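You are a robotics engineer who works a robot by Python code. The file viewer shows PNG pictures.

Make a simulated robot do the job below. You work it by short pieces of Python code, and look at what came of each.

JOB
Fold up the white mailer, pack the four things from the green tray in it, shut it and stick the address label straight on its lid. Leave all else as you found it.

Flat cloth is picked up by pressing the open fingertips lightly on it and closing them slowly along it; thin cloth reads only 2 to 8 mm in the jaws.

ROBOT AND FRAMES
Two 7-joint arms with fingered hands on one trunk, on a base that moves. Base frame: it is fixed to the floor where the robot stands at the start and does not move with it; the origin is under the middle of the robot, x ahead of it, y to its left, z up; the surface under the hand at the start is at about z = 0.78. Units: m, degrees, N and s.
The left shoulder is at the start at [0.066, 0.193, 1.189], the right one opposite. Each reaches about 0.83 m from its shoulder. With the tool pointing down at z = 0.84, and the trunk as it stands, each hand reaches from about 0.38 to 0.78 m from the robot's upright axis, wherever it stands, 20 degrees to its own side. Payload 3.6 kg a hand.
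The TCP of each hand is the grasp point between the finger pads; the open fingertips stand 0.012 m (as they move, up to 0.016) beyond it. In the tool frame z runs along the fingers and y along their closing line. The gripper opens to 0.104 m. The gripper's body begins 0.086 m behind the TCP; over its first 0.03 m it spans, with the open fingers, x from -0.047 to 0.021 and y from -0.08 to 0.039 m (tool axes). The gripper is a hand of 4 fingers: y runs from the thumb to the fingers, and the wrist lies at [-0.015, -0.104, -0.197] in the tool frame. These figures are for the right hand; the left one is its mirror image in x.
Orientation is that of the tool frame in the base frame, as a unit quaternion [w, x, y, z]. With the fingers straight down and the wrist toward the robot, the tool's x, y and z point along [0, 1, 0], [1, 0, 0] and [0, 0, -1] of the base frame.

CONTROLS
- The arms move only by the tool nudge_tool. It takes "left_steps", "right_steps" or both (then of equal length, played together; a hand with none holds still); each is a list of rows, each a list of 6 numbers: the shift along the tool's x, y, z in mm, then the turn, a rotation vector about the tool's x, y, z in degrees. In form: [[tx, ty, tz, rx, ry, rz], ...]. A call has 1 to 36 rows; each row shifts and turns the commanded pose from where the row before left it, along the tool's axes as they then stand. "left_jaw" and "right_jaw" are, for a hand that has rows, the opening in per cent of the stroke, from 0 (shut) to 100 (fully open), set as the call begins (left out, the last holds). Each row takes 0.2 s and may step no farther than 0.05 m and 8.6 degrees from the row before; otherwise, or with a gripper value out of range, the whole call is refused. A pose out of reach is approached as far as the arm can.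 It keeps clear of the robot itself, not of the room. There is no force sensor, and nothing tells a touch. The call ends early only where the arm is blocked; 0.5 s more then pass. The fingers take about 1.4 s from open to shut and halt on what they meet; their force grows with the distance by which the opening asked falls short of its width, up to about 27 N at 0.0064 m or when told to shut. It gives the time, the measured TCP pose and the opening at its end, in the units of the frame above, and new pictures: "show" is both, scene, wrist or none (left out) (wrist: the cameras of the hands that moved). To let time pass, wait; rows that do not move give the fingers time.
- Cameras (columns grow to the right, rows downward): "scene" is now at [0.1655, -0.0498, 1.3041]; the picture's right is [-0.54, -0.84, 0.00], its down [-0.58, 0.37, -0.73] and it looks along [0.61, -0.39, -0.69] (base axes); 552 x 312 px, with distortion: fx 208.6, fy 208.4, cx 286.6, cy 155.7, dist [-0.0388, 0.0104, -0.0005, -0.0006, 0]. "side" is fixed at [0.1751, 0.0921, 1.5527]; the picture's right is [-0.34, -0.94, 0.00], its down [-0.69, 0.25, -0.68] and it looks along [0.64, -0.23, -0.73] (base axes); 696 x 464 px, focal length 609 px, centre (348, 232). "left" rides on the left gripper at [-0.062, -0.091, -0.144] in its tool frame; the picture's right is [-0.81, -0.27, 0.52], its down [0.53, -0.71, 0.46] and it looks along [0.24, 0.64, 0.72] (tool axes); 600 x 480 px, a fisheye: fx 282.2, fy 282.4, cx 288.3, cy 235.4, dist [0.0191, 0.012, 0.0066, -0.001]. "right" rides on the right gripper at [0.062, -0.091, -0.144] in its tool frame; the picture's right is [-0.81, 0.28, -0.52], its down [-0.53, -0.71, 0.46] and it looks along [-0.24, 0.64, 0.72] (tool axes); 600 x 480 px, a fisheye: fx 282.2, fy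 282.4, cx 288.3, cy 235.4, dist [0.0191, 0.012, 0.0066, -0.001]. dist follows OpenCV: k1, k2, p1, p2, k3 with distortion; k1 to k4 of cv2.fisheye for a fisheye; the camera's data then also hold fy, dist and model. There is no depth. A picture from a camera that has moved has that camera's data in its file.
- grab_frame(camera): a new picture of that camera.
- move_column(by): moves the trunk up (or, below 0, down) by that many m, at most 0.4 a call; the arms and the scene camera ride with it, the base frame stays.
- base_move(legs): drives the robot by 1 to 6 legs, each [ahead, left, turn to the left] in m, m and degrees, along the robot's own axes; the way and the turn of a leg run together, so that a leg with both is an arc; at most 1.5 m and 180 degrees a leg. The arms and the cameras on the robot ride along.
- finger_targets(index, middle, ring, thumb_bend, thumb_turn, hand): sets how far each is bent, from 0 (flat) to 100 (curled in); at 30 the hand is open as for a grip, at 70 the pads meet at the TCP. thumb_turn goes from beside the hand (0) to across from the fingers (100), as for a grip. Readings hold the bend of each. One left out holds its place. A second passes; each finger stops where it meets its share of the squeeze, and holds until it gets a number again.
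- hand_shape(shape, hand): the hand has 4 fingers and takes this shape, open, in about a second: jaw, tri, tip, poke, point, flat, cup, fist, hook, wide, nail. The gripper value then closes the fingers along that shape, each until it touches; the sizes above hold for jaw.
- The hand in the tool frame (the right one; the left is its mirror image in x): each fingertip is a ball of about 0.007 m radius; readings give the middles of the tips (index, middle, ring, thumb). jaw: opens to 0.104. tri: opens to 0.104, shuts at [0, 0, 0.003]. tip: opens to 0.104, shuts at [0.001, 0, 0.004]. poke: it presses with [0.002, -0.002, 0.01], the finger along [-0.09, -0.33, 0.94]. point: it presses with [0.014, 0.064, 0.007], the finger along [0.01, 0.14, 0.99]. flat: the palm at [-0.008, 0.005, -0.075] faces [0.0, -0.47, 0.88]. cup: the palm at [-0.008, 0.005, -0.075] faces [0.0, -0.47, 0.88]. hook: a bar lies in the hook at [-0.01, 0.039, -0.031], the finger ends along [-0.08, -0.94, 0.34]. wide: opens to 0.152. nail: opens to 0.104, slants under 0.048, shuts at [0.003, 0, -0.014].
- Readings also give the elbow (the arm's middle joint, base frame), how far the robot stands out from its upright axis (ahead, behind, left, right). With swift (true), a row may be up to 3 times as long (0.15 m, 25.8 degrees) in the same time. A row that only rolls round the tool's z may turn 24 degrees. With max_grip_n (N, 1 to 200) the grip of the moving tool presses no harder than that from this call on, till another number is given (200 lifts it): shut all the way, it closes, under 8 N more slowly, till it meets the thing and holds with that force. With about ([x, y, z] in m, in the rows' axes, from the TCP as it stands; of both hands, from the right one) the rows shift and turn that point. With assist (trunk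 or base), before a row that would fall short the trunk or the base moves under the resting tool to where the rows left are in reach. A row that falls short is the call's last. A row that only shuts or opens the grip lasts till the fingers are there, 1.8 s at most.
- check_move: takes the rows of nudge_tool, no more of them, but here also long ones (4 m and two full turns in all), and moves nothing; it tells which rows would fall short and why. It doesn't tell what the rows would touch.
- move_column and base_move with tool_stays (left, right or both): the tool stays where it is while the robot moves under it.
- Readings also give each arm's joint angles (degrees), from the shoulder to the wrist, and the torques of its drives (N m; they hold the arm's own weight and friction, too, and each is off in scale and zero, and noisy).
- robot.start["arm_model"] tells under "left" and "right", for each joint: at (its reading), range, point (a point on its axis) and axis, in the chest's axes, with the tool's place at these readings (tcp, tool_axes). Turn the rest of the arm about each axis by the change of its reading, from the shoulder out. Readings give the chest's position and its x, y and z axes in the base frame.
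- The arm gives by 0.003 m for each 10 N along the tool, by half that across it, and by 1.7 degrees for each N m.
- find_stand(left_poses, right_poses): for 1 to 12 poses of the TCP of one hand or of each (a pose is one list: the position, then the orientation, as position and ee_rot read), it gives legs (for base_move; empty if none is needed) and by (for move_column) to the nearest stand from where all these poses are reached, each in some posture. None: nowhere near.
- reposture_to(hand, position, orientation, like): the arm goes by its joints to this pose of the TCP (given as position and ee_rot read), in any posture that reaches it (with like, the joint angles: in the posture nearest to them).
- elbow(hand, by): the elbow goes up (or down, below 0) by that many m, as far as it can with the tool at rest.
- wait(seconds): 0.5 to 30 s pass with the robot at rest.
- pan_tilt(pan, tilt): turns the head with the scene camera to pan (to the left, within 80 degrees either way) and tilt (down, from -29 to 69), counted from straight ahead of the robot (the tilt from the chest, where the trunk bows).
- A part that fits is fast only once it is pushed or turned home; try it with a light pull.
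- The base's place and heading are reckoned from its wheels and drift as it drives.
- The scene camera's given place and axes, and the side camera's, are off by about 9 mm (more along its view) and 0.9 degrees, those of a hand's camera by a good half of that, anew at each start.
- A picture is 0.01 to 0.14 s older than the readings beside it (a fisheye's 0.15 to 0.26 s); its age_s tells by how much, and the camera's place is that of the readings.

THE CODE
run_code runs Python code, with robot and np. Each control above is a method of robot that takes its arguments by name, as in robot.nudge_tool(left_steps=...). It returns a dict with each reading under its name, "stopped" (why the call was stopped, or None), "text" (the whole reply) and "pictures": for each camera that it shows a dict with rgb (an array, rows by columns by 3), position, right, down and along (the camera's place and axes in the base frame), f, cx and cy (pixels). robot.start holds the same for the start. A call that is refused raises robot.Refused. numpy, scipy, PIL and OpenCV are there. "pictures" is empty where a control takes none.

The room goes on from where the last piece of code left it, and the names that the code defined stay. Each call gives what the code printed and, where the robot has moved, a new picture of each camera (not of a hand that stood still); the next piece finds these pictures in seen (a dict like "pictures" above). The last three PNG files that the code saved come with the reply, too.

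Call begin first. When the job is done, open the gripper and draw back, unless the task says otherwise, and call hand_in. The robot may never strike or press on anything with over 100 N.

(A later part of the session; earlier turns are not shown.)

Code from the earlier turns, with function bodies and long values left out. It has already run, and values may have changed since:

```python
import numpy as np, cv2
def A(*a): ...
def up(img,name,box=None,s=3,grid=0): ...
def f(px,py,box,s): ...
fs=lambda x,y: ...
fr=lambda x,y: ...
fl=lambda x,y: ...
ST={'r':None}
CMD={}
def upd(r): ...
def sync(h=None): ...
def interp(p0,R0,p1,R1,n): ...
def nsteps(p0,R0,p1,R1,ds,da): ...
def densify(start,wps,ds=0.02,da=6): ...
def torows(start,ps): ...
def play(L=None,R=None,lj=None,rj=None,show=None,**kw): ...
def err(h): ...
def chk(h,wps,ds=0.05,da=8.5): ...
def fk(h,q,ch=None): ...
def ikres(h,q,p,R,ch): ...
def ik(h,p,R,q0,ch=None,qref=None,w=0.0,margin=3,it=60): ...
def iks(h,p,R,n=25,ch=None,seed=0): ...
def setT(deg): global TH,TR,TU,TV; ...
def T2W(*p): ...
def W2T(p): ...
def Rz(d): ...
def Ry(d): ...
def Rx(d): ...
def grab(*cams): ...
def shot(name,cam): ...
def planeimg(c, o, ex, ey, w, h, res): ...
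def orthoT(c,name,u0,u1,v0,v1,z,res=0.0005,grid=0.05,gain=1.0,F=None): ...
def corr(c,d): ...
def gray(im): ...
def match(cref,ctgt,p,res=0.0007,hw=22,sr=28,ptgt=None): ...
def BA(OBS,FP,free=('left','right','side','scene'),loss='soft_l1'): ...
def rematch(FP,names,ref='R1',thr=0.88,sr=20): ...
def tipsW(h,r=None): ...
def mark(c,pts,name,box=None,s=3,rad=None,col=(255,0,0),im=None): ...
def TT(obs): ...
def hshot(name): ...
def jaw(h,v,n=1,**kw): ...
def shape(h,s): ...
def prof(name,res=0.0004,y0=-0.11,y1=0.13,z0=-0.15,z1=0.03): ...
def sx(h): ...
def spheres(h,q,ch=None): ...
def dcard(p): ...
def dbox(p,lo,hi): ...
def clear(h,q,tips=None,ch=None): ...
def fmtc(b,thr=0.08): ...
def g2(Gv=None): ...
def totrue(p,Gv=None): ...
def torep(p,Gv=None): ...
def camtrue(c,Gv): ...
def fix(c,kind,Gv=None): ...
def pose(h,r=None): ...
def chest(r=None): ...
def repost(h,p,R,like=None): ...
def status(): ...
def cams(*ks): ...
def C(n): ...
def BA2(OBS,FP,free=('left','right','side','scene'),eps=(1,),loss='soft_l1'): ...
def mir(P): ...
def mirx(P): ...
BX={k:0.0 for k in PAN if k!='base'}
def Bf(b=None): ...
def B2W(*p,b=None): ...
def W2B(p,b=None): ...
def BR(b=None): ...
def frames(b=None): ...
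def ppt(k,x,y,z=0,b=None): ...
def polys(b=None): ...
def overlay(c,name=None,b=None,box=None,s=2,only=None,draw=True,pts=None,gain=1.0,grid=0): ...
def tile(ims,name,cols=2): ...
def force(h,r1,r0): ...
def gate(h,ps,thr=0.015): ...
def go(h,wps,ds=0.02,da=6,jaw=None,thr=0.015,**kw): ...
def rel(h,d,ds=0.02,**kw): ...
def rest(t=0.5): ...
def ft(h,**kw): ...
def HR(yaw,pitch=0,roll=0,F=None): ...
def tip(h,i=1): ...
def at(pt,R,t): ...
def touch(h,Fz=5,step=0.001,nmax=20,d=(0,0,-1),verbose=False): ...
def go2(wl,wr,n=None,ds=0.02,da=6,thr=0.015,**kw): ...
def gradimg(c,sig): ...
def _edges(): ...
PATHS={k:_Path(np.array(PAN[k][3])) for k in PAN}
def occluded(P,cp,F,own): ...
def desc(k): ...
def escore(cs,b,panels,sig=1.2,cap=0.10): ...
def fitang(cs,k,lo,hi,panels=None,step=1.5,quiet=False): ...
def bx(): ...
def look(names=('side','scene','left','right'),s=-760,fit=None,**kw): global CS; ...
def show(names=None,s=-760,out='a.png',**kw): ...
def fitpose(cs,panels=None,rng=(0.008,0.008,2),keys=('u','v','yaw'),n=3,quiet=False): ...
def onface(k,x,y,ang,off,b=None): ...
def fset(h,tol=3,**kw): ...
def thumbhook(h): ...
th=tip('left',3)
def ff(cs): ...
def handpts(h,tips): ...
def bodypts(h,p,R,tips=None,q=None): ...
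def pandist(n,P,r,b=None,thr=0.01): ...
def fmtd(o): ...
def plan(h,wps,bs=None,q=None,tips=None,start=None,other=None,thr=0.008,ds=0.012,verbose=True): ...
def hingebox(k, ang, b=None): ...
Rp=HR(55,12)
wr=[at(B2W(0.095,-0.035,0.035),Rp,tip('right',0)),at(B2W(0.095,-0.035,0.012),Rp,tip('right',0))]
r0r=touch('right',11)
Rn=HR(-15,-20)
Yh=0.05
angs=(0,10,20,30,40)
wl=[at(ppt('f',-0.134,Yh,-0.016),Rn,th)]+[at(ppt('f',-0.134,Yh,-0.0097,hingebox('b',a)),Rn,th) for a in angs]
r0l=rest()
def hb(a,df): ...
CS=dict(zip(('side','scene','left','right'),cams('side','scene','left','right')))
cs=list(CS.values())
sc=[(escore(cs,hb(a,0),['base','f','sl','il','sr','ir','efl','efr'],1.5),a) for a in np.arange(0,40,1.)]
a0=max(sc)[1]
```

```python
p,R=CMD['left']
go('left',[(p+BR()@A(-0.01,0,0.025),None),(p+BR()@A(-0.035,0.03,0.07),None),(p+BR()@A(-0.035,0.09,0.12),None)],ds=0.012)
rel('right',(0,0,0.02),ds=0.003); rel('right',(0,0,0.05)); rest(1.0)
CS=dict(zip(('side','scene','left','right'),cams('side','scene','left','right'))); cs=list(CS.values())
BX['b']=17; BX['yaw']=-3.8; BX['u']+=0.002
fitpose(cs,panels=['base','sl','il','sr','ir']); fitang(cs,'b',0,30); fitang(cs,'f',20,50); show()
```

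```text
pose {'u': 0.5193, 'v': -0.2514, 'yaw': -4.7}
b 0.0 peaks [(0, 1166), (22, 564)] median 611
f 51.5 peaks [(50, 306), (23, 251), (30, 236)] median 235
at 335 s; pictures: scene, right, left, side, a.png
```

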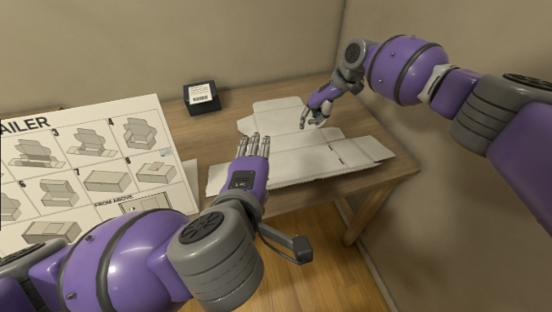

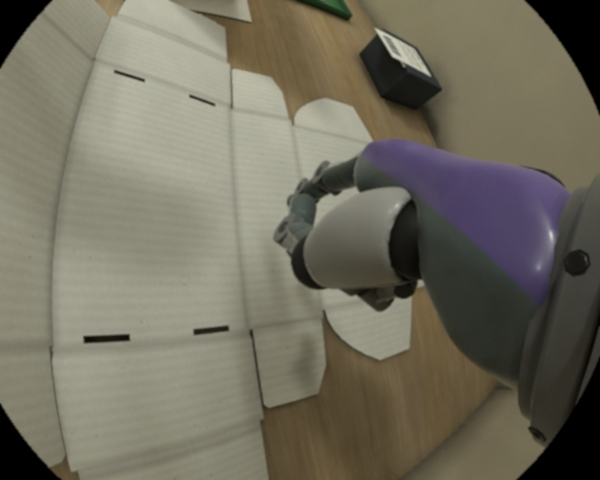

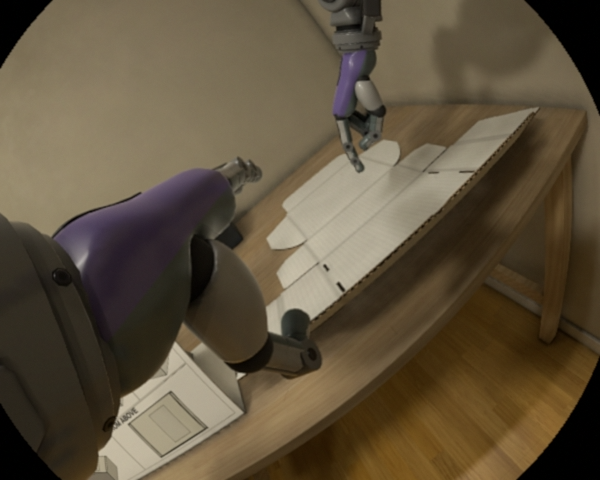

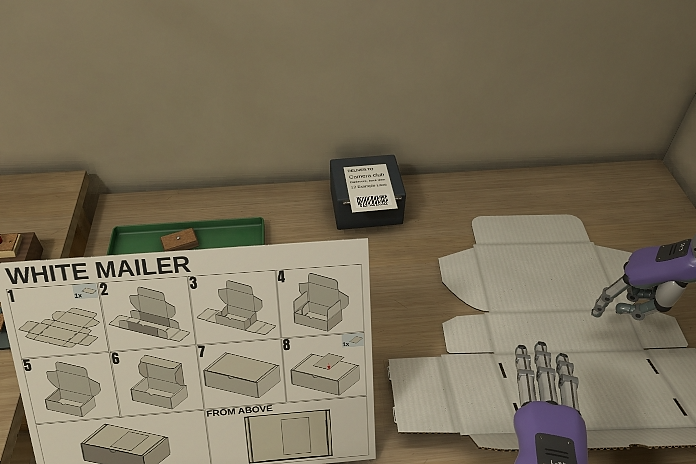

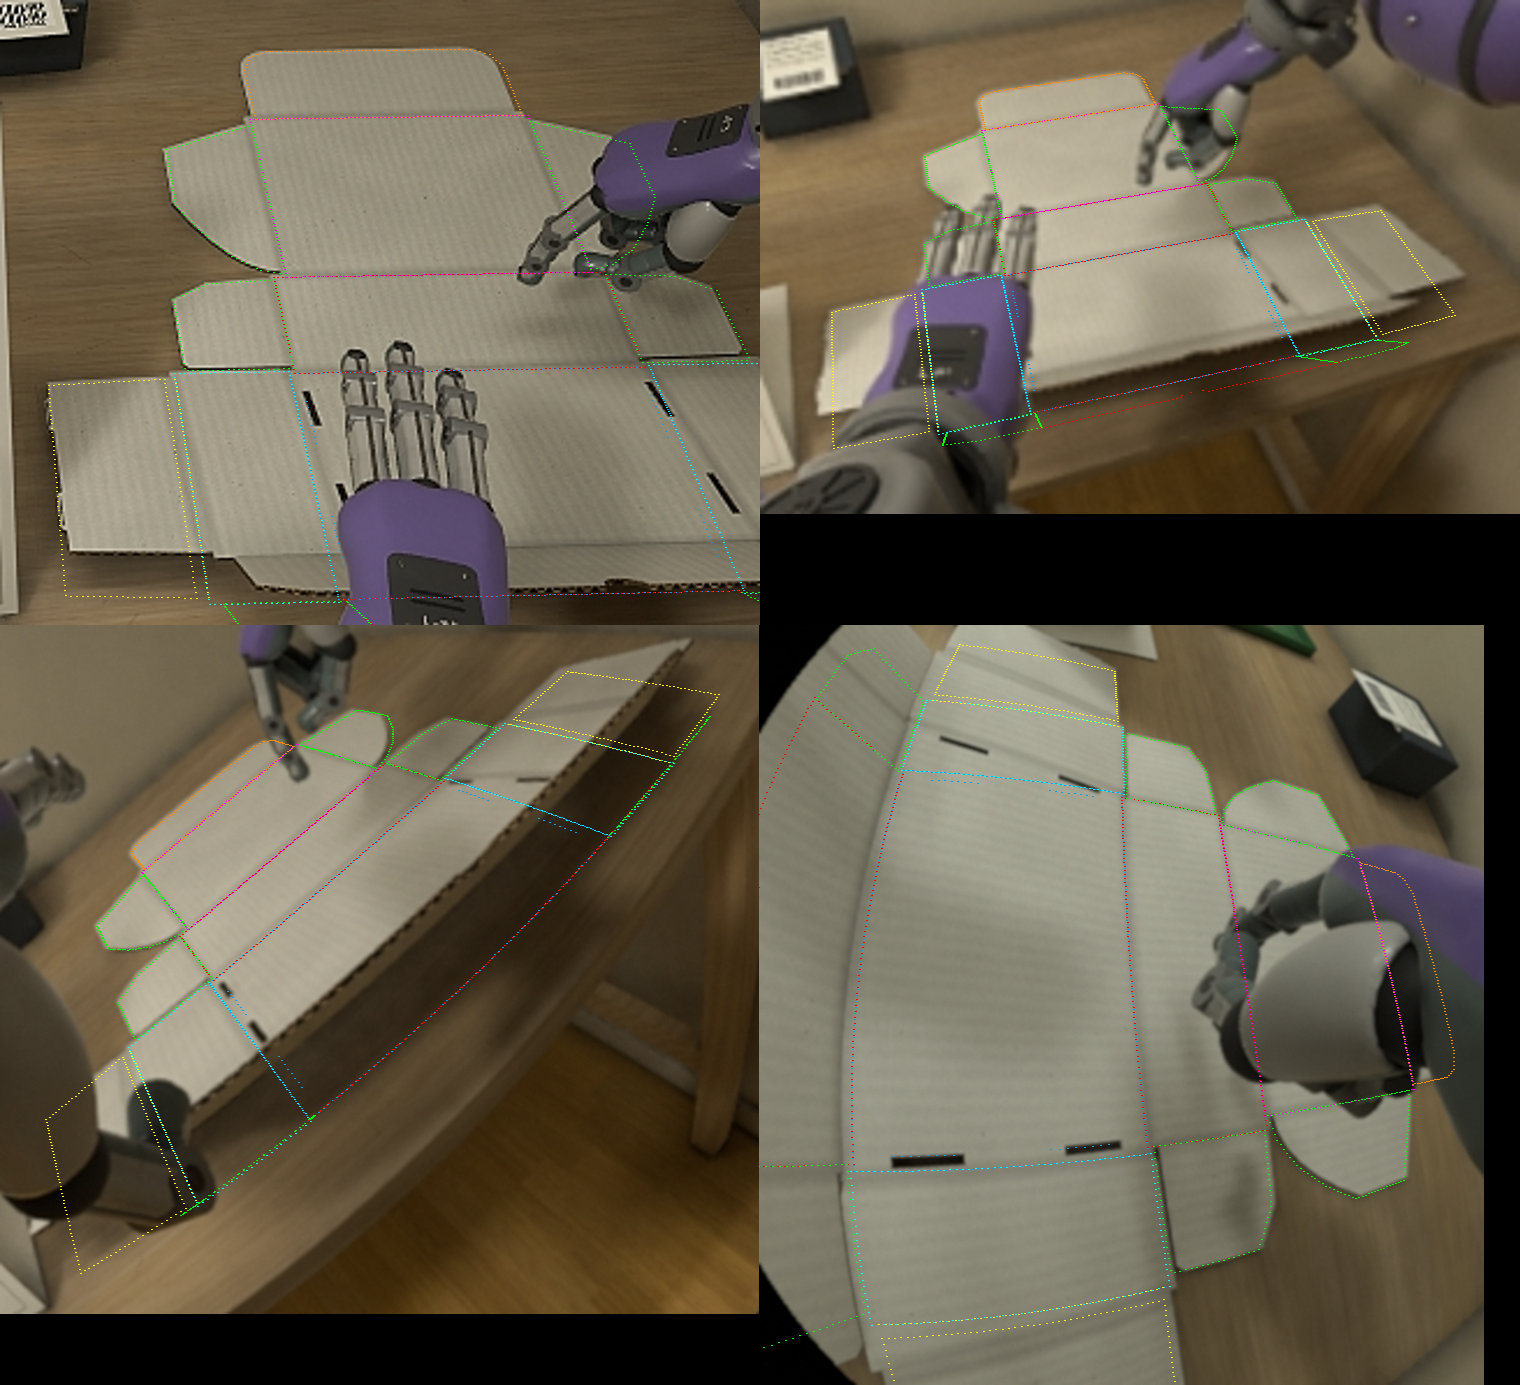

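```python
BX.update(f=33.5,b=0); BT=hingebox('b',17); BX['b']=17
shape('left','flat'); shape('right','hook'); rest(1.0); print(ST['r']['right_fingertips'])
Rl=HR(-25,12)
wl=[at(B2W(0.0,0.05,0.14),HR(-25,0),tip('left')),at(B2W(0.04,-0.02,0.05),Rl,tip('left')),at(B2W(0.04,-0.02,0.012),Rl,tip('left'))]
B17=dict(BX); BX.update(BT); plan('left',wl,bs=[None,None,B17]); BX.update(B17)
R0h=np.array([[0,0,1],[0,-1,0],[1,0,0.]])
def HK(psi,phi): return BR()@Ry(phi)@Rz(psi)@R0h
tm=tip('right',1)
oth=bodypts('left',*wl[-1],None,ik('left',*wl[-1],ST['r']['left_joint angles'])[0])
for psi,phi0 in ((30,45),(40,45),(40,55),(20,45)):
    print(psi,phi0)
    angs=[17,17,17,35,55,75,95,118]
    wr=[at(onface('wr',0.235,-0.195,{'b':17},0.04),HK(psi,phi0),tm),at(onface('wr',0.235,-0.195,{'b':17},-0.02),HK(psi,phi0),tm),at(onface('wr',0.235,-0.152,{'b':17},-0.02),HK(psi,phi0),tm)]
    wr+=[at(onface('wr',0.235,-0.152,{'b':a},-0.012),HK(psi,phi0-(a-17)*0.42),tm) for a in angs[3:]]
    plan('right',wr,bs=[{'b':a} for a in angs],other=oth)
```

```text
[[0.0081, 0.0329, -0.0166], [-0.0103, 0.0371, -0.0113], [-0.0288, 0.0316, -0.0154], [0.0502, 0.0481, -0.0416]]
0 q [ 76  20 -66 120  25 -95  57]    | 
1 q [ 78   4 -68  87  31 -86  49]   other:36 | 
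2 q [ 76   4 -70  83  29 -81  49]    | middle_tip/base:5
30 45
0 q [ 99  30 -87  44  58 -34 119]    | 
1 q [ 94  14 -81  13  74 -23  93] IK8   | 
2 q [ 94   9 -84  11  71 -24  99] IK6   | index/wr:-5 index_tip/wr:-4 ring/wr:8 middle/wr:8
3 q [ 97  32 -91  57  34 -32 147]    | index/wr:-7 index_tip/wr:-7 ring/wr:-1 middle/wr:1 ring_tip/wr:2 middle_tip/wr:2
4 q [ 93  43 -85  79  14 -39 163]    | index_tip/wr:-7 index/wr:-7 ring/wr:-5 ring_tip/wr:-2 middle/wr:0 middle_tip/wr:2
5 q [ 79  52 -71  96  -3 -45 169]    | ring/wr:-8 index/wr:-6 ring_tip/wr:-6 index_tip/wr:-6 middle/wr:0 middle_tip/wr:2
6 q [ 53  53 -47 108 -20 -45 169]   other:37 | ring/wr:-8 ring_tip/wr:-7 index/wr:-3 index_tip/wr:-2 middle/wr:0 middle_tip/wr:2
7 q [ 23  40 -19 113 -44 -31 169]   other:37 | ring/wr:-8 ring_tip/wr:-7 middle/wr:0 index/wr:0 middle_tip/wr:2 index_tip/wr:2
40 45
0 q [100  31 -88  37  90 -29  89]    | 
1 q [ 92  20 -80  18  99 -25  70] IK23   | 
2 q [ 94  13 -80  11  98 -25  70] IK19   | index_tip/wr:-4 index/wr:-2
3 q [ 99  34 -96  53  59 -19 127]    | index_tip/wr:-7 index/wr:-6 ring_tip/wr:2 middle_tip/wr:2 ring/wr:2 middle/wr:4
4 q [ 91  47 -82  76  26 -25 150]    | index_tip/wr:-7 index/wr:-5 ring_tip/wr:-2 ring/wr:-1 middle_tip/wr:2 middle/wr:4
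5 q [ 77  55 -68  93   3 -29 163]  wallR:0.048(upper)  | ring_tip/wr:-6 index_tip/wr:-6 ring/wr:-5 index/wr:-3 middle_tip/wr:2 middle/wr:4
6 q [ 51  57 -44 105 -16 -29 169]  wallR:0.043(upper)  | ring_tip/wr:-7 ring/wr:-7 index_tip/wr:-2 index/wr:1 middle_tip/wr:2 middle/wr:4
7 q [ 21  43 -14 111 -39 -16 169]    | ring/wr:-8 ring_tip/wr:-7 middle_tip/wr:2 index_tip/wr:2 middle/wr:4 index/wr:4
40 55
0 q [102  17 -82  11  97 -43  72] IK4   | 
1 q [ 96  20 -88  20  97 -34  80] IK41   | 
2 q [ 97  17 -92  20  97 -34  85] IK38   | index_tip/wr:-2 index/wr:0
3 q [ 104   29 -100   44   86  -29  105] IK19   | index_tip/wr:-7 index/wr:-4 ring_tip/wr:-2 ring/wr:-1 middle_tip/wr:2 middle/wr:4
4 q [ 108   44 -104   73   52  -26  141]    | index_tip/wr:-6 ring_tip/wr:-6 ring/wr:-5 index/wr:-3 middle_tip/wr:2 middle/wr:4
5 q [100  56 -93  93  23 -31 160]  wallR:0.041(upper)  | ring_tip/wr:-7 ring/wr:-7 index_tip/wr:-2 index/wr:0 middle_tip/wr:2 middle/wr:4
6 q [ 77  65 -71 107   2 -34 169]  wallR:0.025(upper)  | ring/wr:-8 ring_tip/wr:-7 index_tip/wr:2 middle_tip/wr:2 index/wr:4 middle/wr:4
7 q [ 31  59 -29 116 -22 -30 169]  wallR:0.026(upper)  | ring/wr:-8 ring_tip/wr:-4 middle_tip/wr:2 middle/wr:3 index_tip/wr:6 index/wr:7
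20 45
0 q [ 94  25 -74  45  33 -45 129]    | 
1 q [ 93  13 -81  19  41 -29 125] IK12   | 
2 q [ 94   6 -91  11  49 -29 126] IK9  other:27 | index/wr:-8 index_tip/wr:-4 middle/wr:4 ring/wr:4
3 q [ 99  27 -96  55  26 -43 159]    | index/wr:-8 index_tip/wr:-7 ring/wr:-4 middle/wr:-3 middle_tip/wr:2 ring_tip/wr:2
4 q [ 95  38 -88  78   9 -53 169]    | ring/wr:-8 index/wr:-8 index_tip/wr:-7 middle/wr:-4 ring_tip/wr:-1 middle_tip/wr:2
5 q [ 78  46 -70  95  -7 -59 169]   other:31 | index/wr:-8 ring/wr:-8 index_tip/wr:-5 ring_tip/wr:-5 middle/wr:-4 middle_tip/wr:2
6 q [ 57  47 -51 108 -24 -60 169]   other:-1 | ring/wr:-8 index/wr:-7 ring_tip/wr:-7 middle/wr:-4 index_tip/wr:-2 middle_tip/wr:2
7 q [ 27  36 -25 113 -48 -46 169]   other:-3 | ring/wr:-8 ring_tip/wr:-7 middle/wr:-3 index/wr:-3 middle_tip/wr:2 index_tip/wr:2
at 339 s; pictures: scene, right, left, side
```

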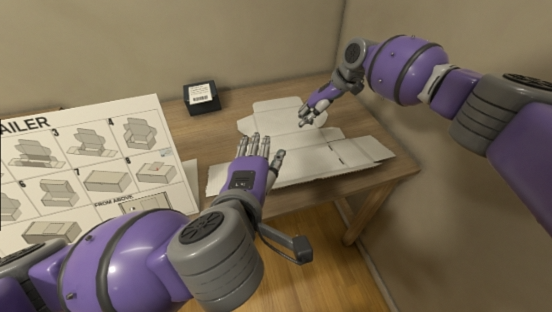

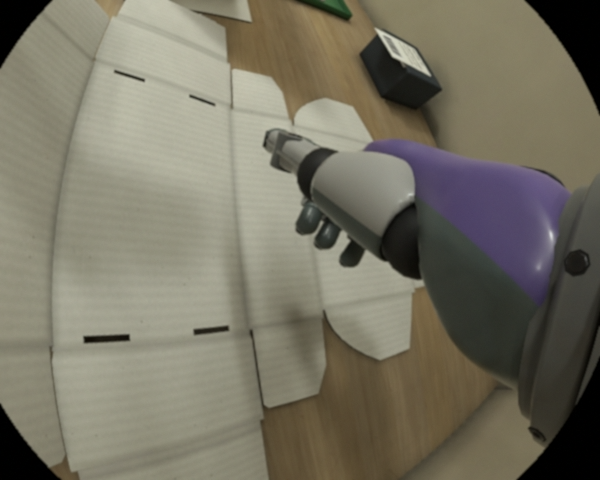

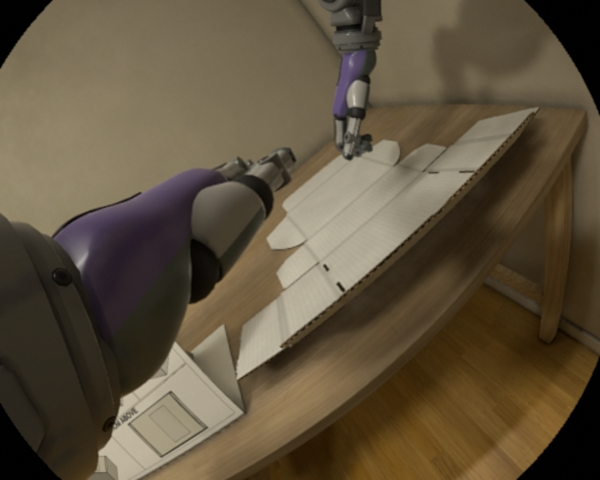

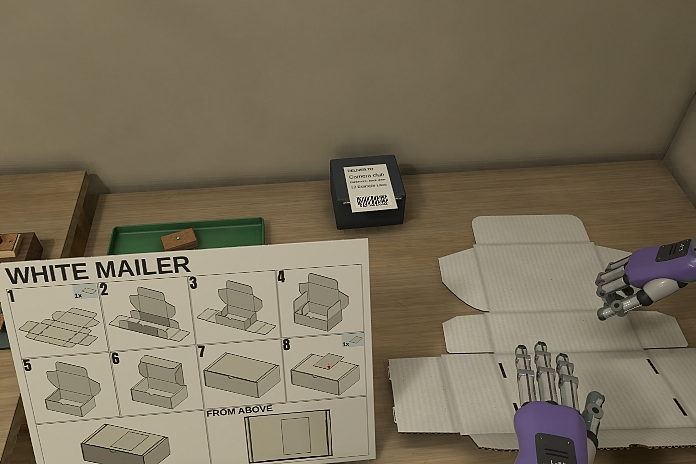

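```python
upd(robot.elbow(hand='right',by=-0.12)); fset('right',index=100); status()
tm=tip('right',1)
for psi,phi0,ph1 in ((35,35,5),(35,28,5),(28,32,0)):
    print(psi,phi0)
    angs=[17,17,17,35,55,75,95,118]
    wr=[at(onface('wr',0.24,-0.195,{'b':17},0.04),HK(psi,phi0),tm),at(onface('wr',0.24,-0.195,{'b':17},-0.016),HK(psi,phi0),tm),at(onface('wr',0.24,-0.154,{'b':17},-0.016),HK(psi,phi0),tm)]
    wr+=[at(onface('wr',0.24,-0.154,{'b':a},-0.012),HK(psi,phi0-(a-17)*(phi0-ph1)/101),tm) for a in angs[3:]]
    plan('right',wr,bs=[{'b':a} for a in angs],other=oth)
```

```text
right [100.0, 53.0, 58.0, 75.0, 14.0] [[5, -6, -57], [-10, 37, -11], [-29, 32, -15], [50, 48, -42]]
left T [ 0.3931 -0.1108  0.93  ] q [  69   26  -76  140   -7 -105   71] el [0.312 0.214 0.978] err [ 1.5 -1.3  0.9] [0.1 0.1 0.1] w 0.0963 
right T [ 0.5893 -0.3448  0.8657] q [ 81  10  -6  51  33 -93 -60] el [ 0.284 -0.338  1.035] err [0.2 0.9 1. ] [ 0. -0.  0.] w 0.0567 
35 35
0 q [ 76  -1  31  49   5 -45  52]   other:5 | 
1 q [ 88   7  32  11  12 -22  43] IK2  other:8 | 
2 q [ 90   6  30   5   9 -17  48] IK6  other:33 | middle_tip/wr:6 middle/wr:7
3 q [ 92   8  40   5  23 -24  25] IK42  other:38 | middle_tip/wr:2 middle/wr:3 ring/wr:4 ring_tip/wr:4
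4 q [ 92  13  52   5  38 -38  -2] IK82   | ring/wr:-1 ring_tip/wr:0 middle_tip/wr:2 middle/wr:3
5 q [ 86  17  65   5  51 -55 -25] IK116 wallR:0.048(fore)  | ring_tip/wr:-5 ring/wr:-5 middle_tip/wr:2 middle/wr:3 index/wr:7
6 q [ 78  17  76   5  62 -71 -42] IK138 wallR:0.047(fore)  | ring/wr:-7 ring_tip/wr:-7 index/wr:2 middle_tip/wr:2 middle/wr:3
7 q [ 69  15  84   5  72 -86 -56] IK147   | fore/table:-45 fore/ir:-25 fore/efr:-19 ring/wr:-8 ring_tip/wr:-7 index/wr:-6 fore/tr:-3
35 28
0 q [ 74  -3  37  51  13 -40  41]   other:-2 | 
1 q [ 84   6  37  14  32 -18  21]   other:0 | 
2 q [ 77  -2  36  31  17 -23  36]   other:-12 | middle_tip/wr:6 middle/wr:7 index/wr:7
3 q [ 69  -9  36  58  15 -36  39]   other:-27 | middle_tip/wr:2 middle/wr:3 ring/wr:6 ring_tip/wr:6
4 q [ 62 -14  35  78  17 -45  39]   other:-42 | ring/wr:0 ring_tip/wr:1 middle_tip/wr:2 middle/wr:3
5 q [ 54 -17  35  94  22 -50  38]   other:-41 | ring_tip/wr:-4 ring/wr:-4 middle_tip/wr:2 middle/wr:3 index/wr:8
6 q [ 45 -19  35 107  31 -52  35]   other:-14 | ring_tip/wr:-7 ring/wr:-7 middle_tip/wr:2 index/wr:2 middle/wr:3
7 q [ 32 -20  35 115  47 -49  27]   other:16 | ring/wr:-8 ring_tip/wr:-7 index/wr:-6 middle_tip/wr:2 middle/wr:3
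28 32
0 q [ 75  -8  38  53  -6 -38  53]   other:-25 | 
1 q [ 82   1  39  23  -5 -19  53]   other:-22 | 
2 q [ 79  -6  40  33 -13 -21  59]   other:-34 | middle/wr:5 middle_tip/wr:6 index/wr:8
3 q [ 70 -13  36  59  -3 -32  52]   other:-47 | middle/wr:1 middle_tip/wr:2 ring/wr:3 ring_tip/wr:6
4 q [ 61 -17  33  79   5 -38  48]   other:-64 | ring/wr:-2 middle/wr:1 ring_tip/wr:1 middle_tip/wr:2
5 q [ 52 -19  31  95  14 -41  45]   other:-58 | ring/wr:-6 ring_tip/wr:-3 middle/wr:1 middle_tip/wr:2 index/wr:8
6 q [ 40 -19  28 107  26 -39  42]   other:-34 | ring_tip/wr:-7 ring/wr:-7 middle/wr:1 middle_tip/wr:2 index/wr:3
7 q [ 24 -14  23 113  47 -27  34]   other:13 | ring/wr:-8 ring_tip/wr:-7 index/wr:-4 middle/wr:1 middle_tip/wr:2
at 343 s; pictures: scene, right, side
```

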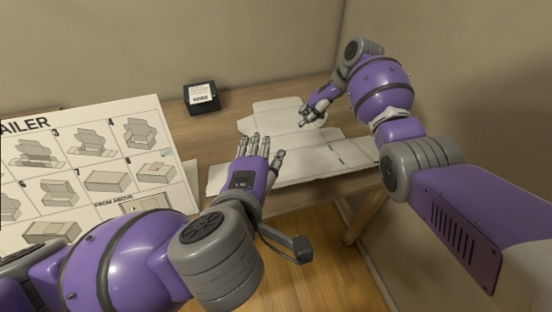

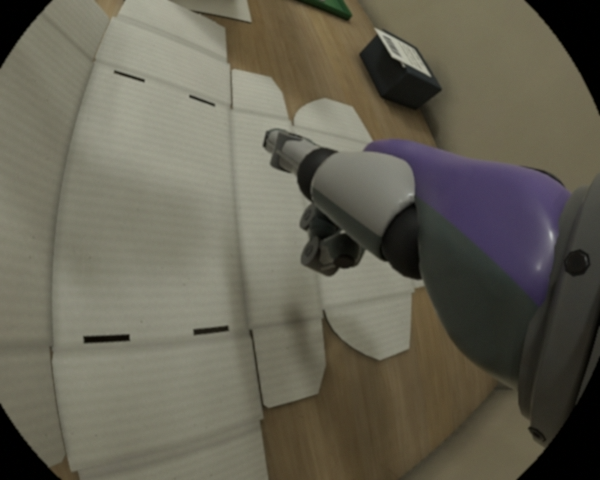

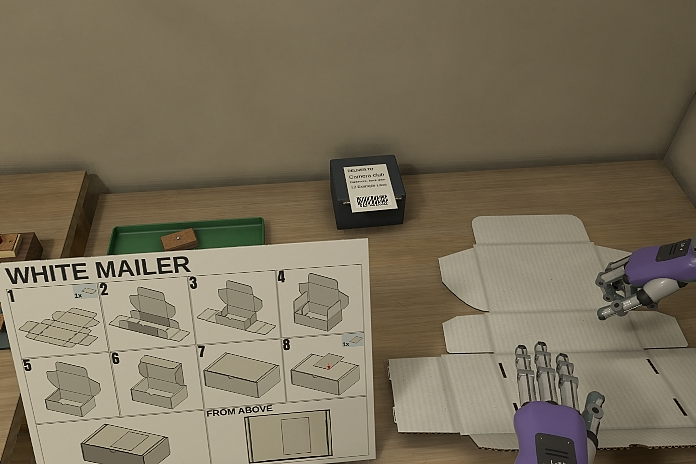

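```python
def swivel(h,p,R,q,dz):
    q=A(q); z0=fk(h,q)[2][3][2]
    for i in range(200):
        pp,RR,pts,axs=fk(h,q)
        if abs(pts[3][2]-z0-dz)<0.003: break
        J=np.array([np.r_[np.cross(axs[i],pp-pts[i]),axs[i]] for i in range(7)]).T; nv=np.linalg.svd(J)[2][-1]
        s=np.sign((fk(h,q+nv*0.5)[2][3][2]-pts[3][2])*(z0+dz-pts[3][2])); q=ik(h,p,R,q+s*nv*2,it=5)[0]
    return q
for dz in (0.02,0.04):
  q0=swivel('right',*CMD['right'],ST['r']['right_joint angles'],dz); print('dz',dz,q0.round())
  for psi,phi0,ph1 in ((42,27,10),):
    angs=[17,17,17,35,55,75,95,118]; X=0.232
    wr=[at(onface('wr',X,-0.195,{'b':17},0.04),HK(psi,phi0),tm),at(onface('wr',X,-0.195,{'b':17},-0.016),HK(psi,phi0),tm),at(onface('wr',X,-0.154,{'b':17},-0.016),HK(psi,phi0),tm)]
    wr+=[at(onface('wr',X,-0.154,{'b':a},-0.012),HK(psi,phi0-(a-17)*(phi0-ph1)/101),tm) for a in angs[3:]]
    plan('right',wr,bs=[{'b':a} for a in angs],other=oth,q=q0)
```

```text
dz 0.02 [ 84.  20. -30.  50.  56. -85. -53.]
0 q [ 68  14   3  49  43 -36  54]    | 
1 q [ 83  12   9  11  69 -23  11] IK3   | 
2 q [ 74   9   2  30  53 -24  37] IK1  other:37 | middle_tip/wr:6 index/wr:7
3 q [ 63  10   3  56  38 -33  57]   other:36 | middle_tip/wr:2 middle/wr:5 ring_tip/wr:6 ring/wr:8
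4 q [ 55  10   6  76  34 -40  64]   other:36 | ring_tip/wr:0 middle_tip/wr:2 ring/wr:3 middle/wr:5
5 q [ 46  11   8  92  34 -44  66]    | ring_tip/wr:-5 ring/wr:-2 middle_tip/wr:2 middle/wr:5 index/wr:7
6 q [ 35  11  11 105  37 -43  67]    | ring_tip/wr:-7 ring/wr:-7 index/wr:0 middle_tip/wr:2 middle/wr:5
7 q [ 22  13  13 113  45 -36  62]    | index/wr:-8 ring/wr:-8 ring_tip/wr:-6 middle_tip/wr:2 middle/wr:5
dz 0.04 [ 88.  25. -46.  50.  70. -79. -50.]
0 q [ 70  25 -22  49  55 -28  68]    | 
1 q [ 83  14 -11  11  89 -21  12] IK3   | 
2 q [ 75  16 -24  30  70 -18  47] IK2   | middle_tip/wr:6 index/wr:7
3 q [ 65  21 -20  56  43 -25  76]    | middle_tip/wr:2 middle/wr:5 ring_tip/wr:6 ring/wr:8
4 q [ 56  25 -14  76  35 -31  85]    | ring_tip/wr:0 middle_tip/wr:2 ring/wr:3 middle/wr:5
5 q [ 46  27  -9  92  31 -34  90]    | ring_tip/wr:-5 ring/wr:-2 middle_tip/wr:2 middle/wr:5 index/wr:7
6 q [ 34  29  -3 105  30 -33  92]    | ring_tip/wr:-7 ring/wr:-7 index/wr:0 middle_tip/wr:2 middle/wr:5
7 q [ 20  30   2 113  30 -24  92]    | index/wr:-8 ring/wr:-8 ring_tip/wr:-6 middle_tip/wr:2 middle/wr:5
at 343 s; pictures: none, as the robot has not moved
```

```python
upd(robot.elbow(hand='right',by=0.04)); fset('right',index=0)
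r=upd(robot.move_column(by=-0.06,tool_stays='both')); print(r['chest position'],r['chest axes'],r['trunk travel left (down, up)']); status()
Rl=HR(-25,12)
wl=[at(B2W(0.0,0.05,0.14),HR(-25,0),tip('left')),at(B2W(0.04,-0.01,0.05),Rl,tip('left')),at(B2W(0.04,-0.01,0.014),Rl,tip('left'))]
go('right',[(CMD['right'][0]+T2W(0.0,-0.05,0.05),HR(30,5))])
go('left',wl[:2],ds=0.015); go('left',wl[2:],ds=0.005); r0l=touch('left',8); status()
def ff(cs):
    fitpose(cs,panels=['base','sl','il','sr','ir']); fitang(cs,'b',5,30); fitang(cs,'f',20,50)
look(fit=ff)
```

```text
right [3.0, 53.0, 58.0, 35.0, 23.0] [[12, 94, -21], [-10, 37, -11], [-29, 32, -15], [50, 48, -42]]
[0.0407, -0.0597, 1.1681] [[0.804, -0.3482, -0.482], [0.3974, 0.9177, 0.0], [0.4423, -0.1915, 0.8762]] [-0.392, 0.144]
left T [ 0.393  -0.1109  0.9306] q [  73   23  -73  144   -4 -112   68] el [0.329 0.2   0.952] err [ 1.4 -1.3  1.5] [0.1 0.1 0.1] w 0.0963 
right T [ 0.5894 -0.3448  0.8659] q [ 92  28 -46  57  71 -82 -45] el [ 0.278 -0.411  1.048] err [0.3 1.  1.2] [0.  0.1 0. ] w 0.0494 
left touch n 17 lag 1.7 F [ 2.7 -0.5  8.2] tipz [10.9  4.4  8.9 39.4]
left T [ 0.4596 -0.2222  0.7868] q [ 78   6 -70  90  28 -85  51] el [0.343 0.101 0.963] err [ 0.7 -1.7  4.2] [-0.5 -1.3  0.2] w 0.0963 table:0.063(palm)
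right T [ 0.5889 -0.3947  0.9158] q [ 88  38 -39  71  65 -78 -18] el [ 0.237 -0.457  1.046] err [-0.2  1.1  1.1] [-0.1  0.2  0.1] w 0.0497 
pose {'u': 0.52, 'v': -0.2477, 'yaw': -4.49}
b 16.0 peaks [(16, 1295)] median 726
f 36.5 peaks [(36, 286), (24, 165), (50, 165)] median 165
at 369 s; pictures: scene, right, left, side, a.png
```

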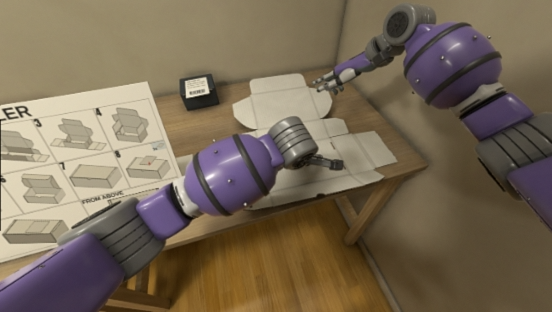

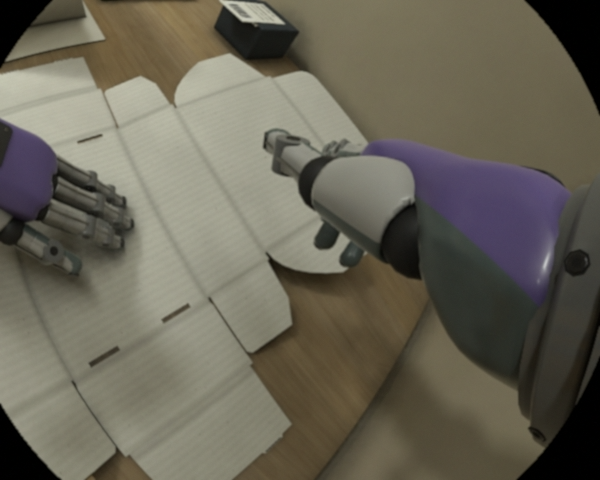

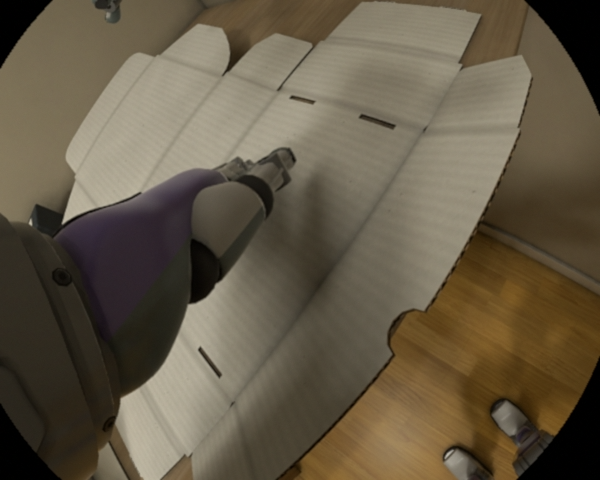

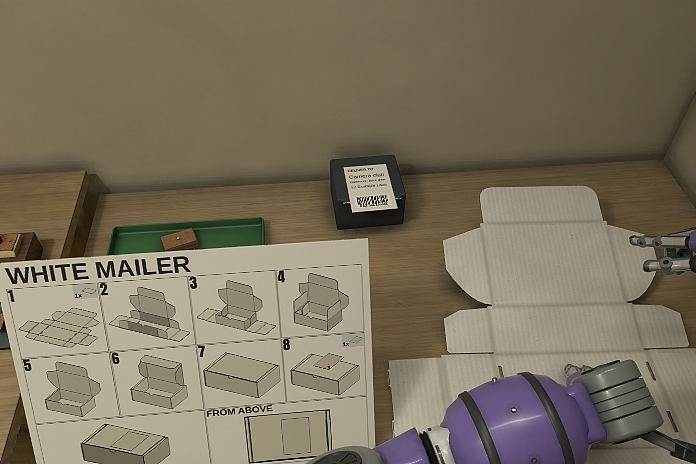

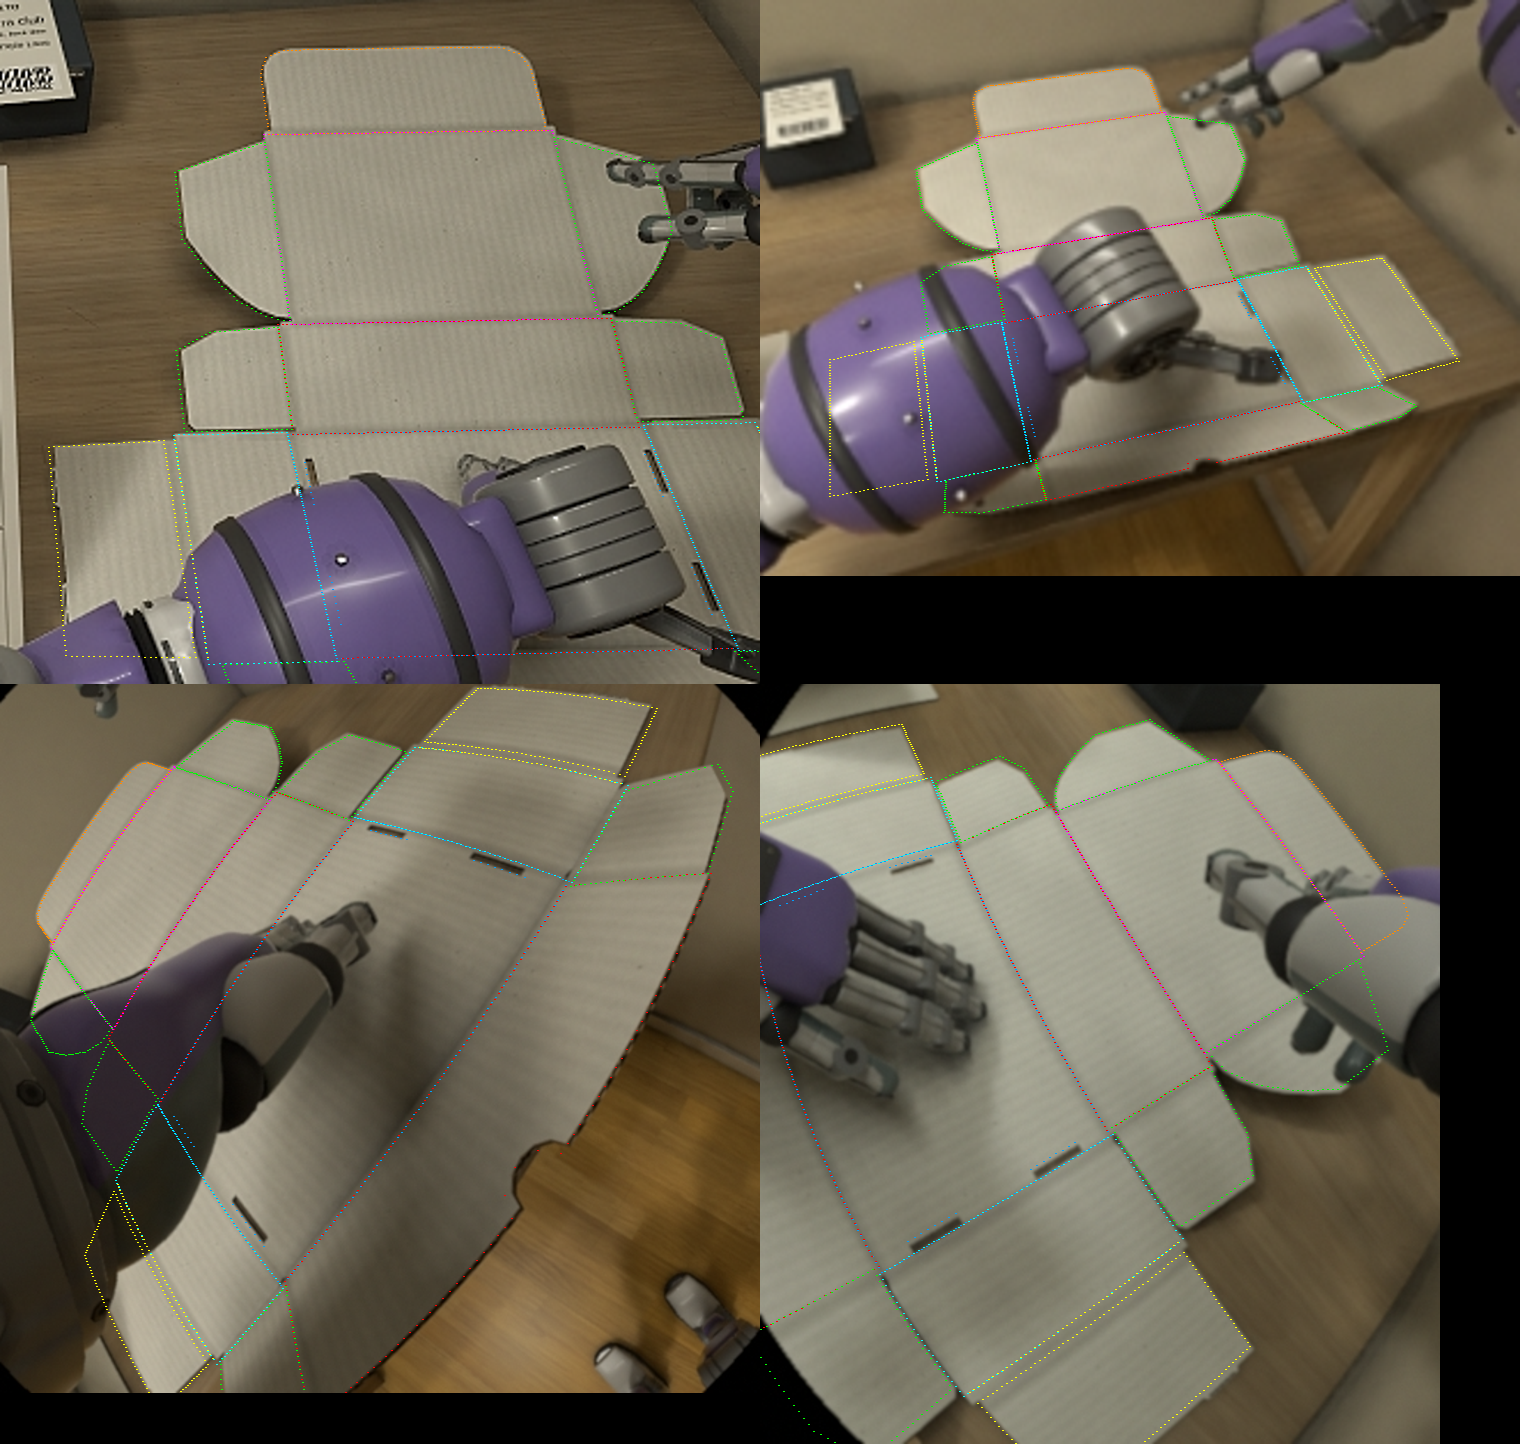

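```python
def contact(h,k,x,y,b,R,t,names=None,side=-1,tips=None):
    # pose with tip t over (x,y) of panel k so that the named parts just touch its face
    bb={**BX,**b}; n,P,r=handpts(h,ST['r'][h+'_fingertips'] if tips is None else tips); sel=np.array([names is None or any(a.startswith(s) for s in names) for a in n])
    Rk,tk=frames(bb)[k]; off=side*0.035
    for it in range(30):
        p,_=at(ppt(k,x,y,off,bb),R,t); a=(p+P[sel]@R.T-tk)@Rk
        d=(np.hypot(np.maximum(PATHS[k].sd(a[:,:2]),0),np.maximum(np.abs(a[:,2]+0.00135)-0.00135,0))-r[sel]).min()
        if abs(d)<0.0003: break
        off-=side*d*0.8
    return p,R
tm=tip('right',1); psi,phi0,ph1=42,27,0; X=0.234
bs=[{'b':16}]*3+[{'b':a,'lid':12,'wr':11} for a in (28,45,60,75,90,105,118)]
wr=[at(onface('wr',X,-0.198,{'b':16},0.04),HK(psi,phi0),tm),at(onface('wr',X,-0.198,{'b':16},-0.016),HK(psi,phi0),tm),at(onface('wr',X,-0.152,{'b':16},-0.016),HK(psi,phi0),tm)]
wr+=[contact('right','wr',X,-0.152,b,HK(psi,phi0-(b['b']-16)*(phi0-ph1)/102),tm,('middle','ring')) for b in bs[3:]]
plan('right',wr,bs=bs); print(chk('right',wr)['text'])
plan('left',[CMD['left']],bs=[bs[-1]],other=False,thr=0.02)
```

```text
0 q [ 71  23 -14  56  46 -35  70]    | 
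1 q [ 77  18 -14  34  63 -25  47]    | 
2 q [ 73  16 -16  44  47 -25  65]    | middle_tip/wr:6
3 q [ 65  19 -11  68  35 -35  79]    | middle_tip/wr:0 ring_tip/wr:2 middle/wr:5 ring/wr:7
4 q [ 58  21  -8  81  33 -37  83]    | ring_tip/wr:0 middle_tip/wr:1 ring/wr:5 middle/wr:6
5 q [ 51  23  -5  92  32 -37  85]    | ring_tip/wr:0 middle_tip/wr:3 ring/wr:5
6 q [ 43  24  -2 101  32 -35  86]    | ring_tip/wr:0 ring/wr:5 middle_tip/wr:7
7 q [ 35  25   1 109  33 -31  85]    | ring_tip/wr:0 ring/wr:5
8 q [ 25  26   4 114  35 -23  84]    | ring_tip/wr:0 ring/wr:4
9 q [ 17  28   4 115  36 -13  82]    | ring_tip/wr:0 ring/wr:4
every row is in reach
right fingertips at the last pose, as now bent (base frame): [[0.408, -0.572, 0.948], [0.398, -0.509, 0.926], [0.392, -0.505, 0.907], [0.375, -0.531, 0.986]]
0 q [ 79   6 -69  88  29 -85  50]    | fore/flap:-29 middle_tip/base:-7 middle_tip/table:-6 ring_tip/base:-5 wrist/flap:-5 index_tip/base:-3 ring_tip/table:-2
at 369 s; pictures: scene, side
```

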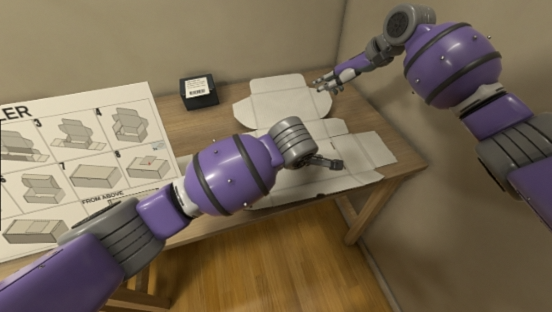

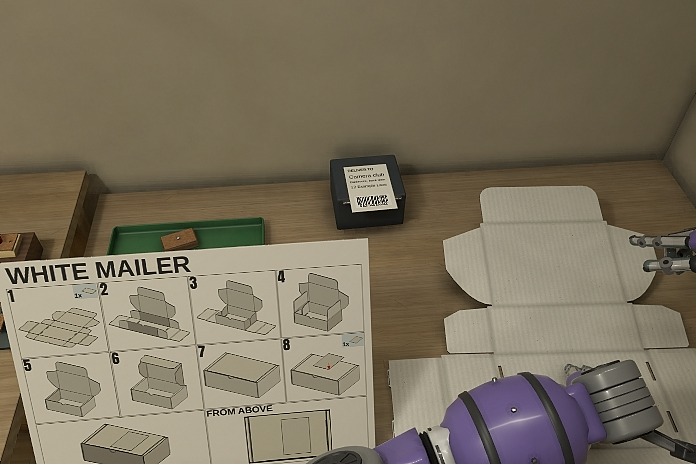

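```python
go('right',wr[:1],ds=0.02); go('right',wr[1:3],ds=0.008); r0r=rest(); status()
c1=cams('right')[0]; im1=overlay(c1,None,s=-700,only=['wr','lid','ebr'])
for w,b in zip(wr[3:5],bs[3:5]):
    r=go('right',[w],ds=0.007); print(b['b'],force('right',r,r0r).round(1),'pin',force('left',r,r0l).round(1))
BX.update(bs[4]); rest()
def ff(cs):
    fitpose(cs,panels=['base','sl','il','sr','ir'],rng=None); fitang(cs,'b',25,60,['b','ebl','ebr']); fitang(cs,'lid',0,35,['lid','flap','wl']); fitang(cs,'wr',0,35)
look(('side','right','left','scene'),fit=ff); im1.save('b.png')
```

```text
left T [ 0.4584 -0.2218  0.788 ] q [ 78   6 -70  90  28 -84  51] el [0.344 0.101 0.962] err [-0.4 -1.3  5.4] [-0.6 -1.5  0.2] w 0.0963 table:0.063(palm)
right T [ 0.7318 -0.3788  0.8272] q [ 73  15 -15  44  47 -25  63] el [ 0.25  -0.353  0.96 ] err [-0.6  2.8 -1. ] [ 0.1 -0.1  0.1] w 0.0481 table:0.030(palm)
28 [ 2.3  1.5 -1.7] pin [ 4.2 -1.5  7.3]
45 [ 8.6  2.1 -3.3] pin [ 3.8 -1.9  7.4]
pose {'u': 0.5199, 'v': -0.2529, 'yaw': -4.49}
b 52.5 peaks [(54, 349), (44, 348)] median 320
lid -1.5 peaks [(0, 492), (28, 225)] median 222
wr -1.5 peaks [(0, 185), (34, 131)] median 132
at 382 s; pictures: scene, right, side, a.png, b.png
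```

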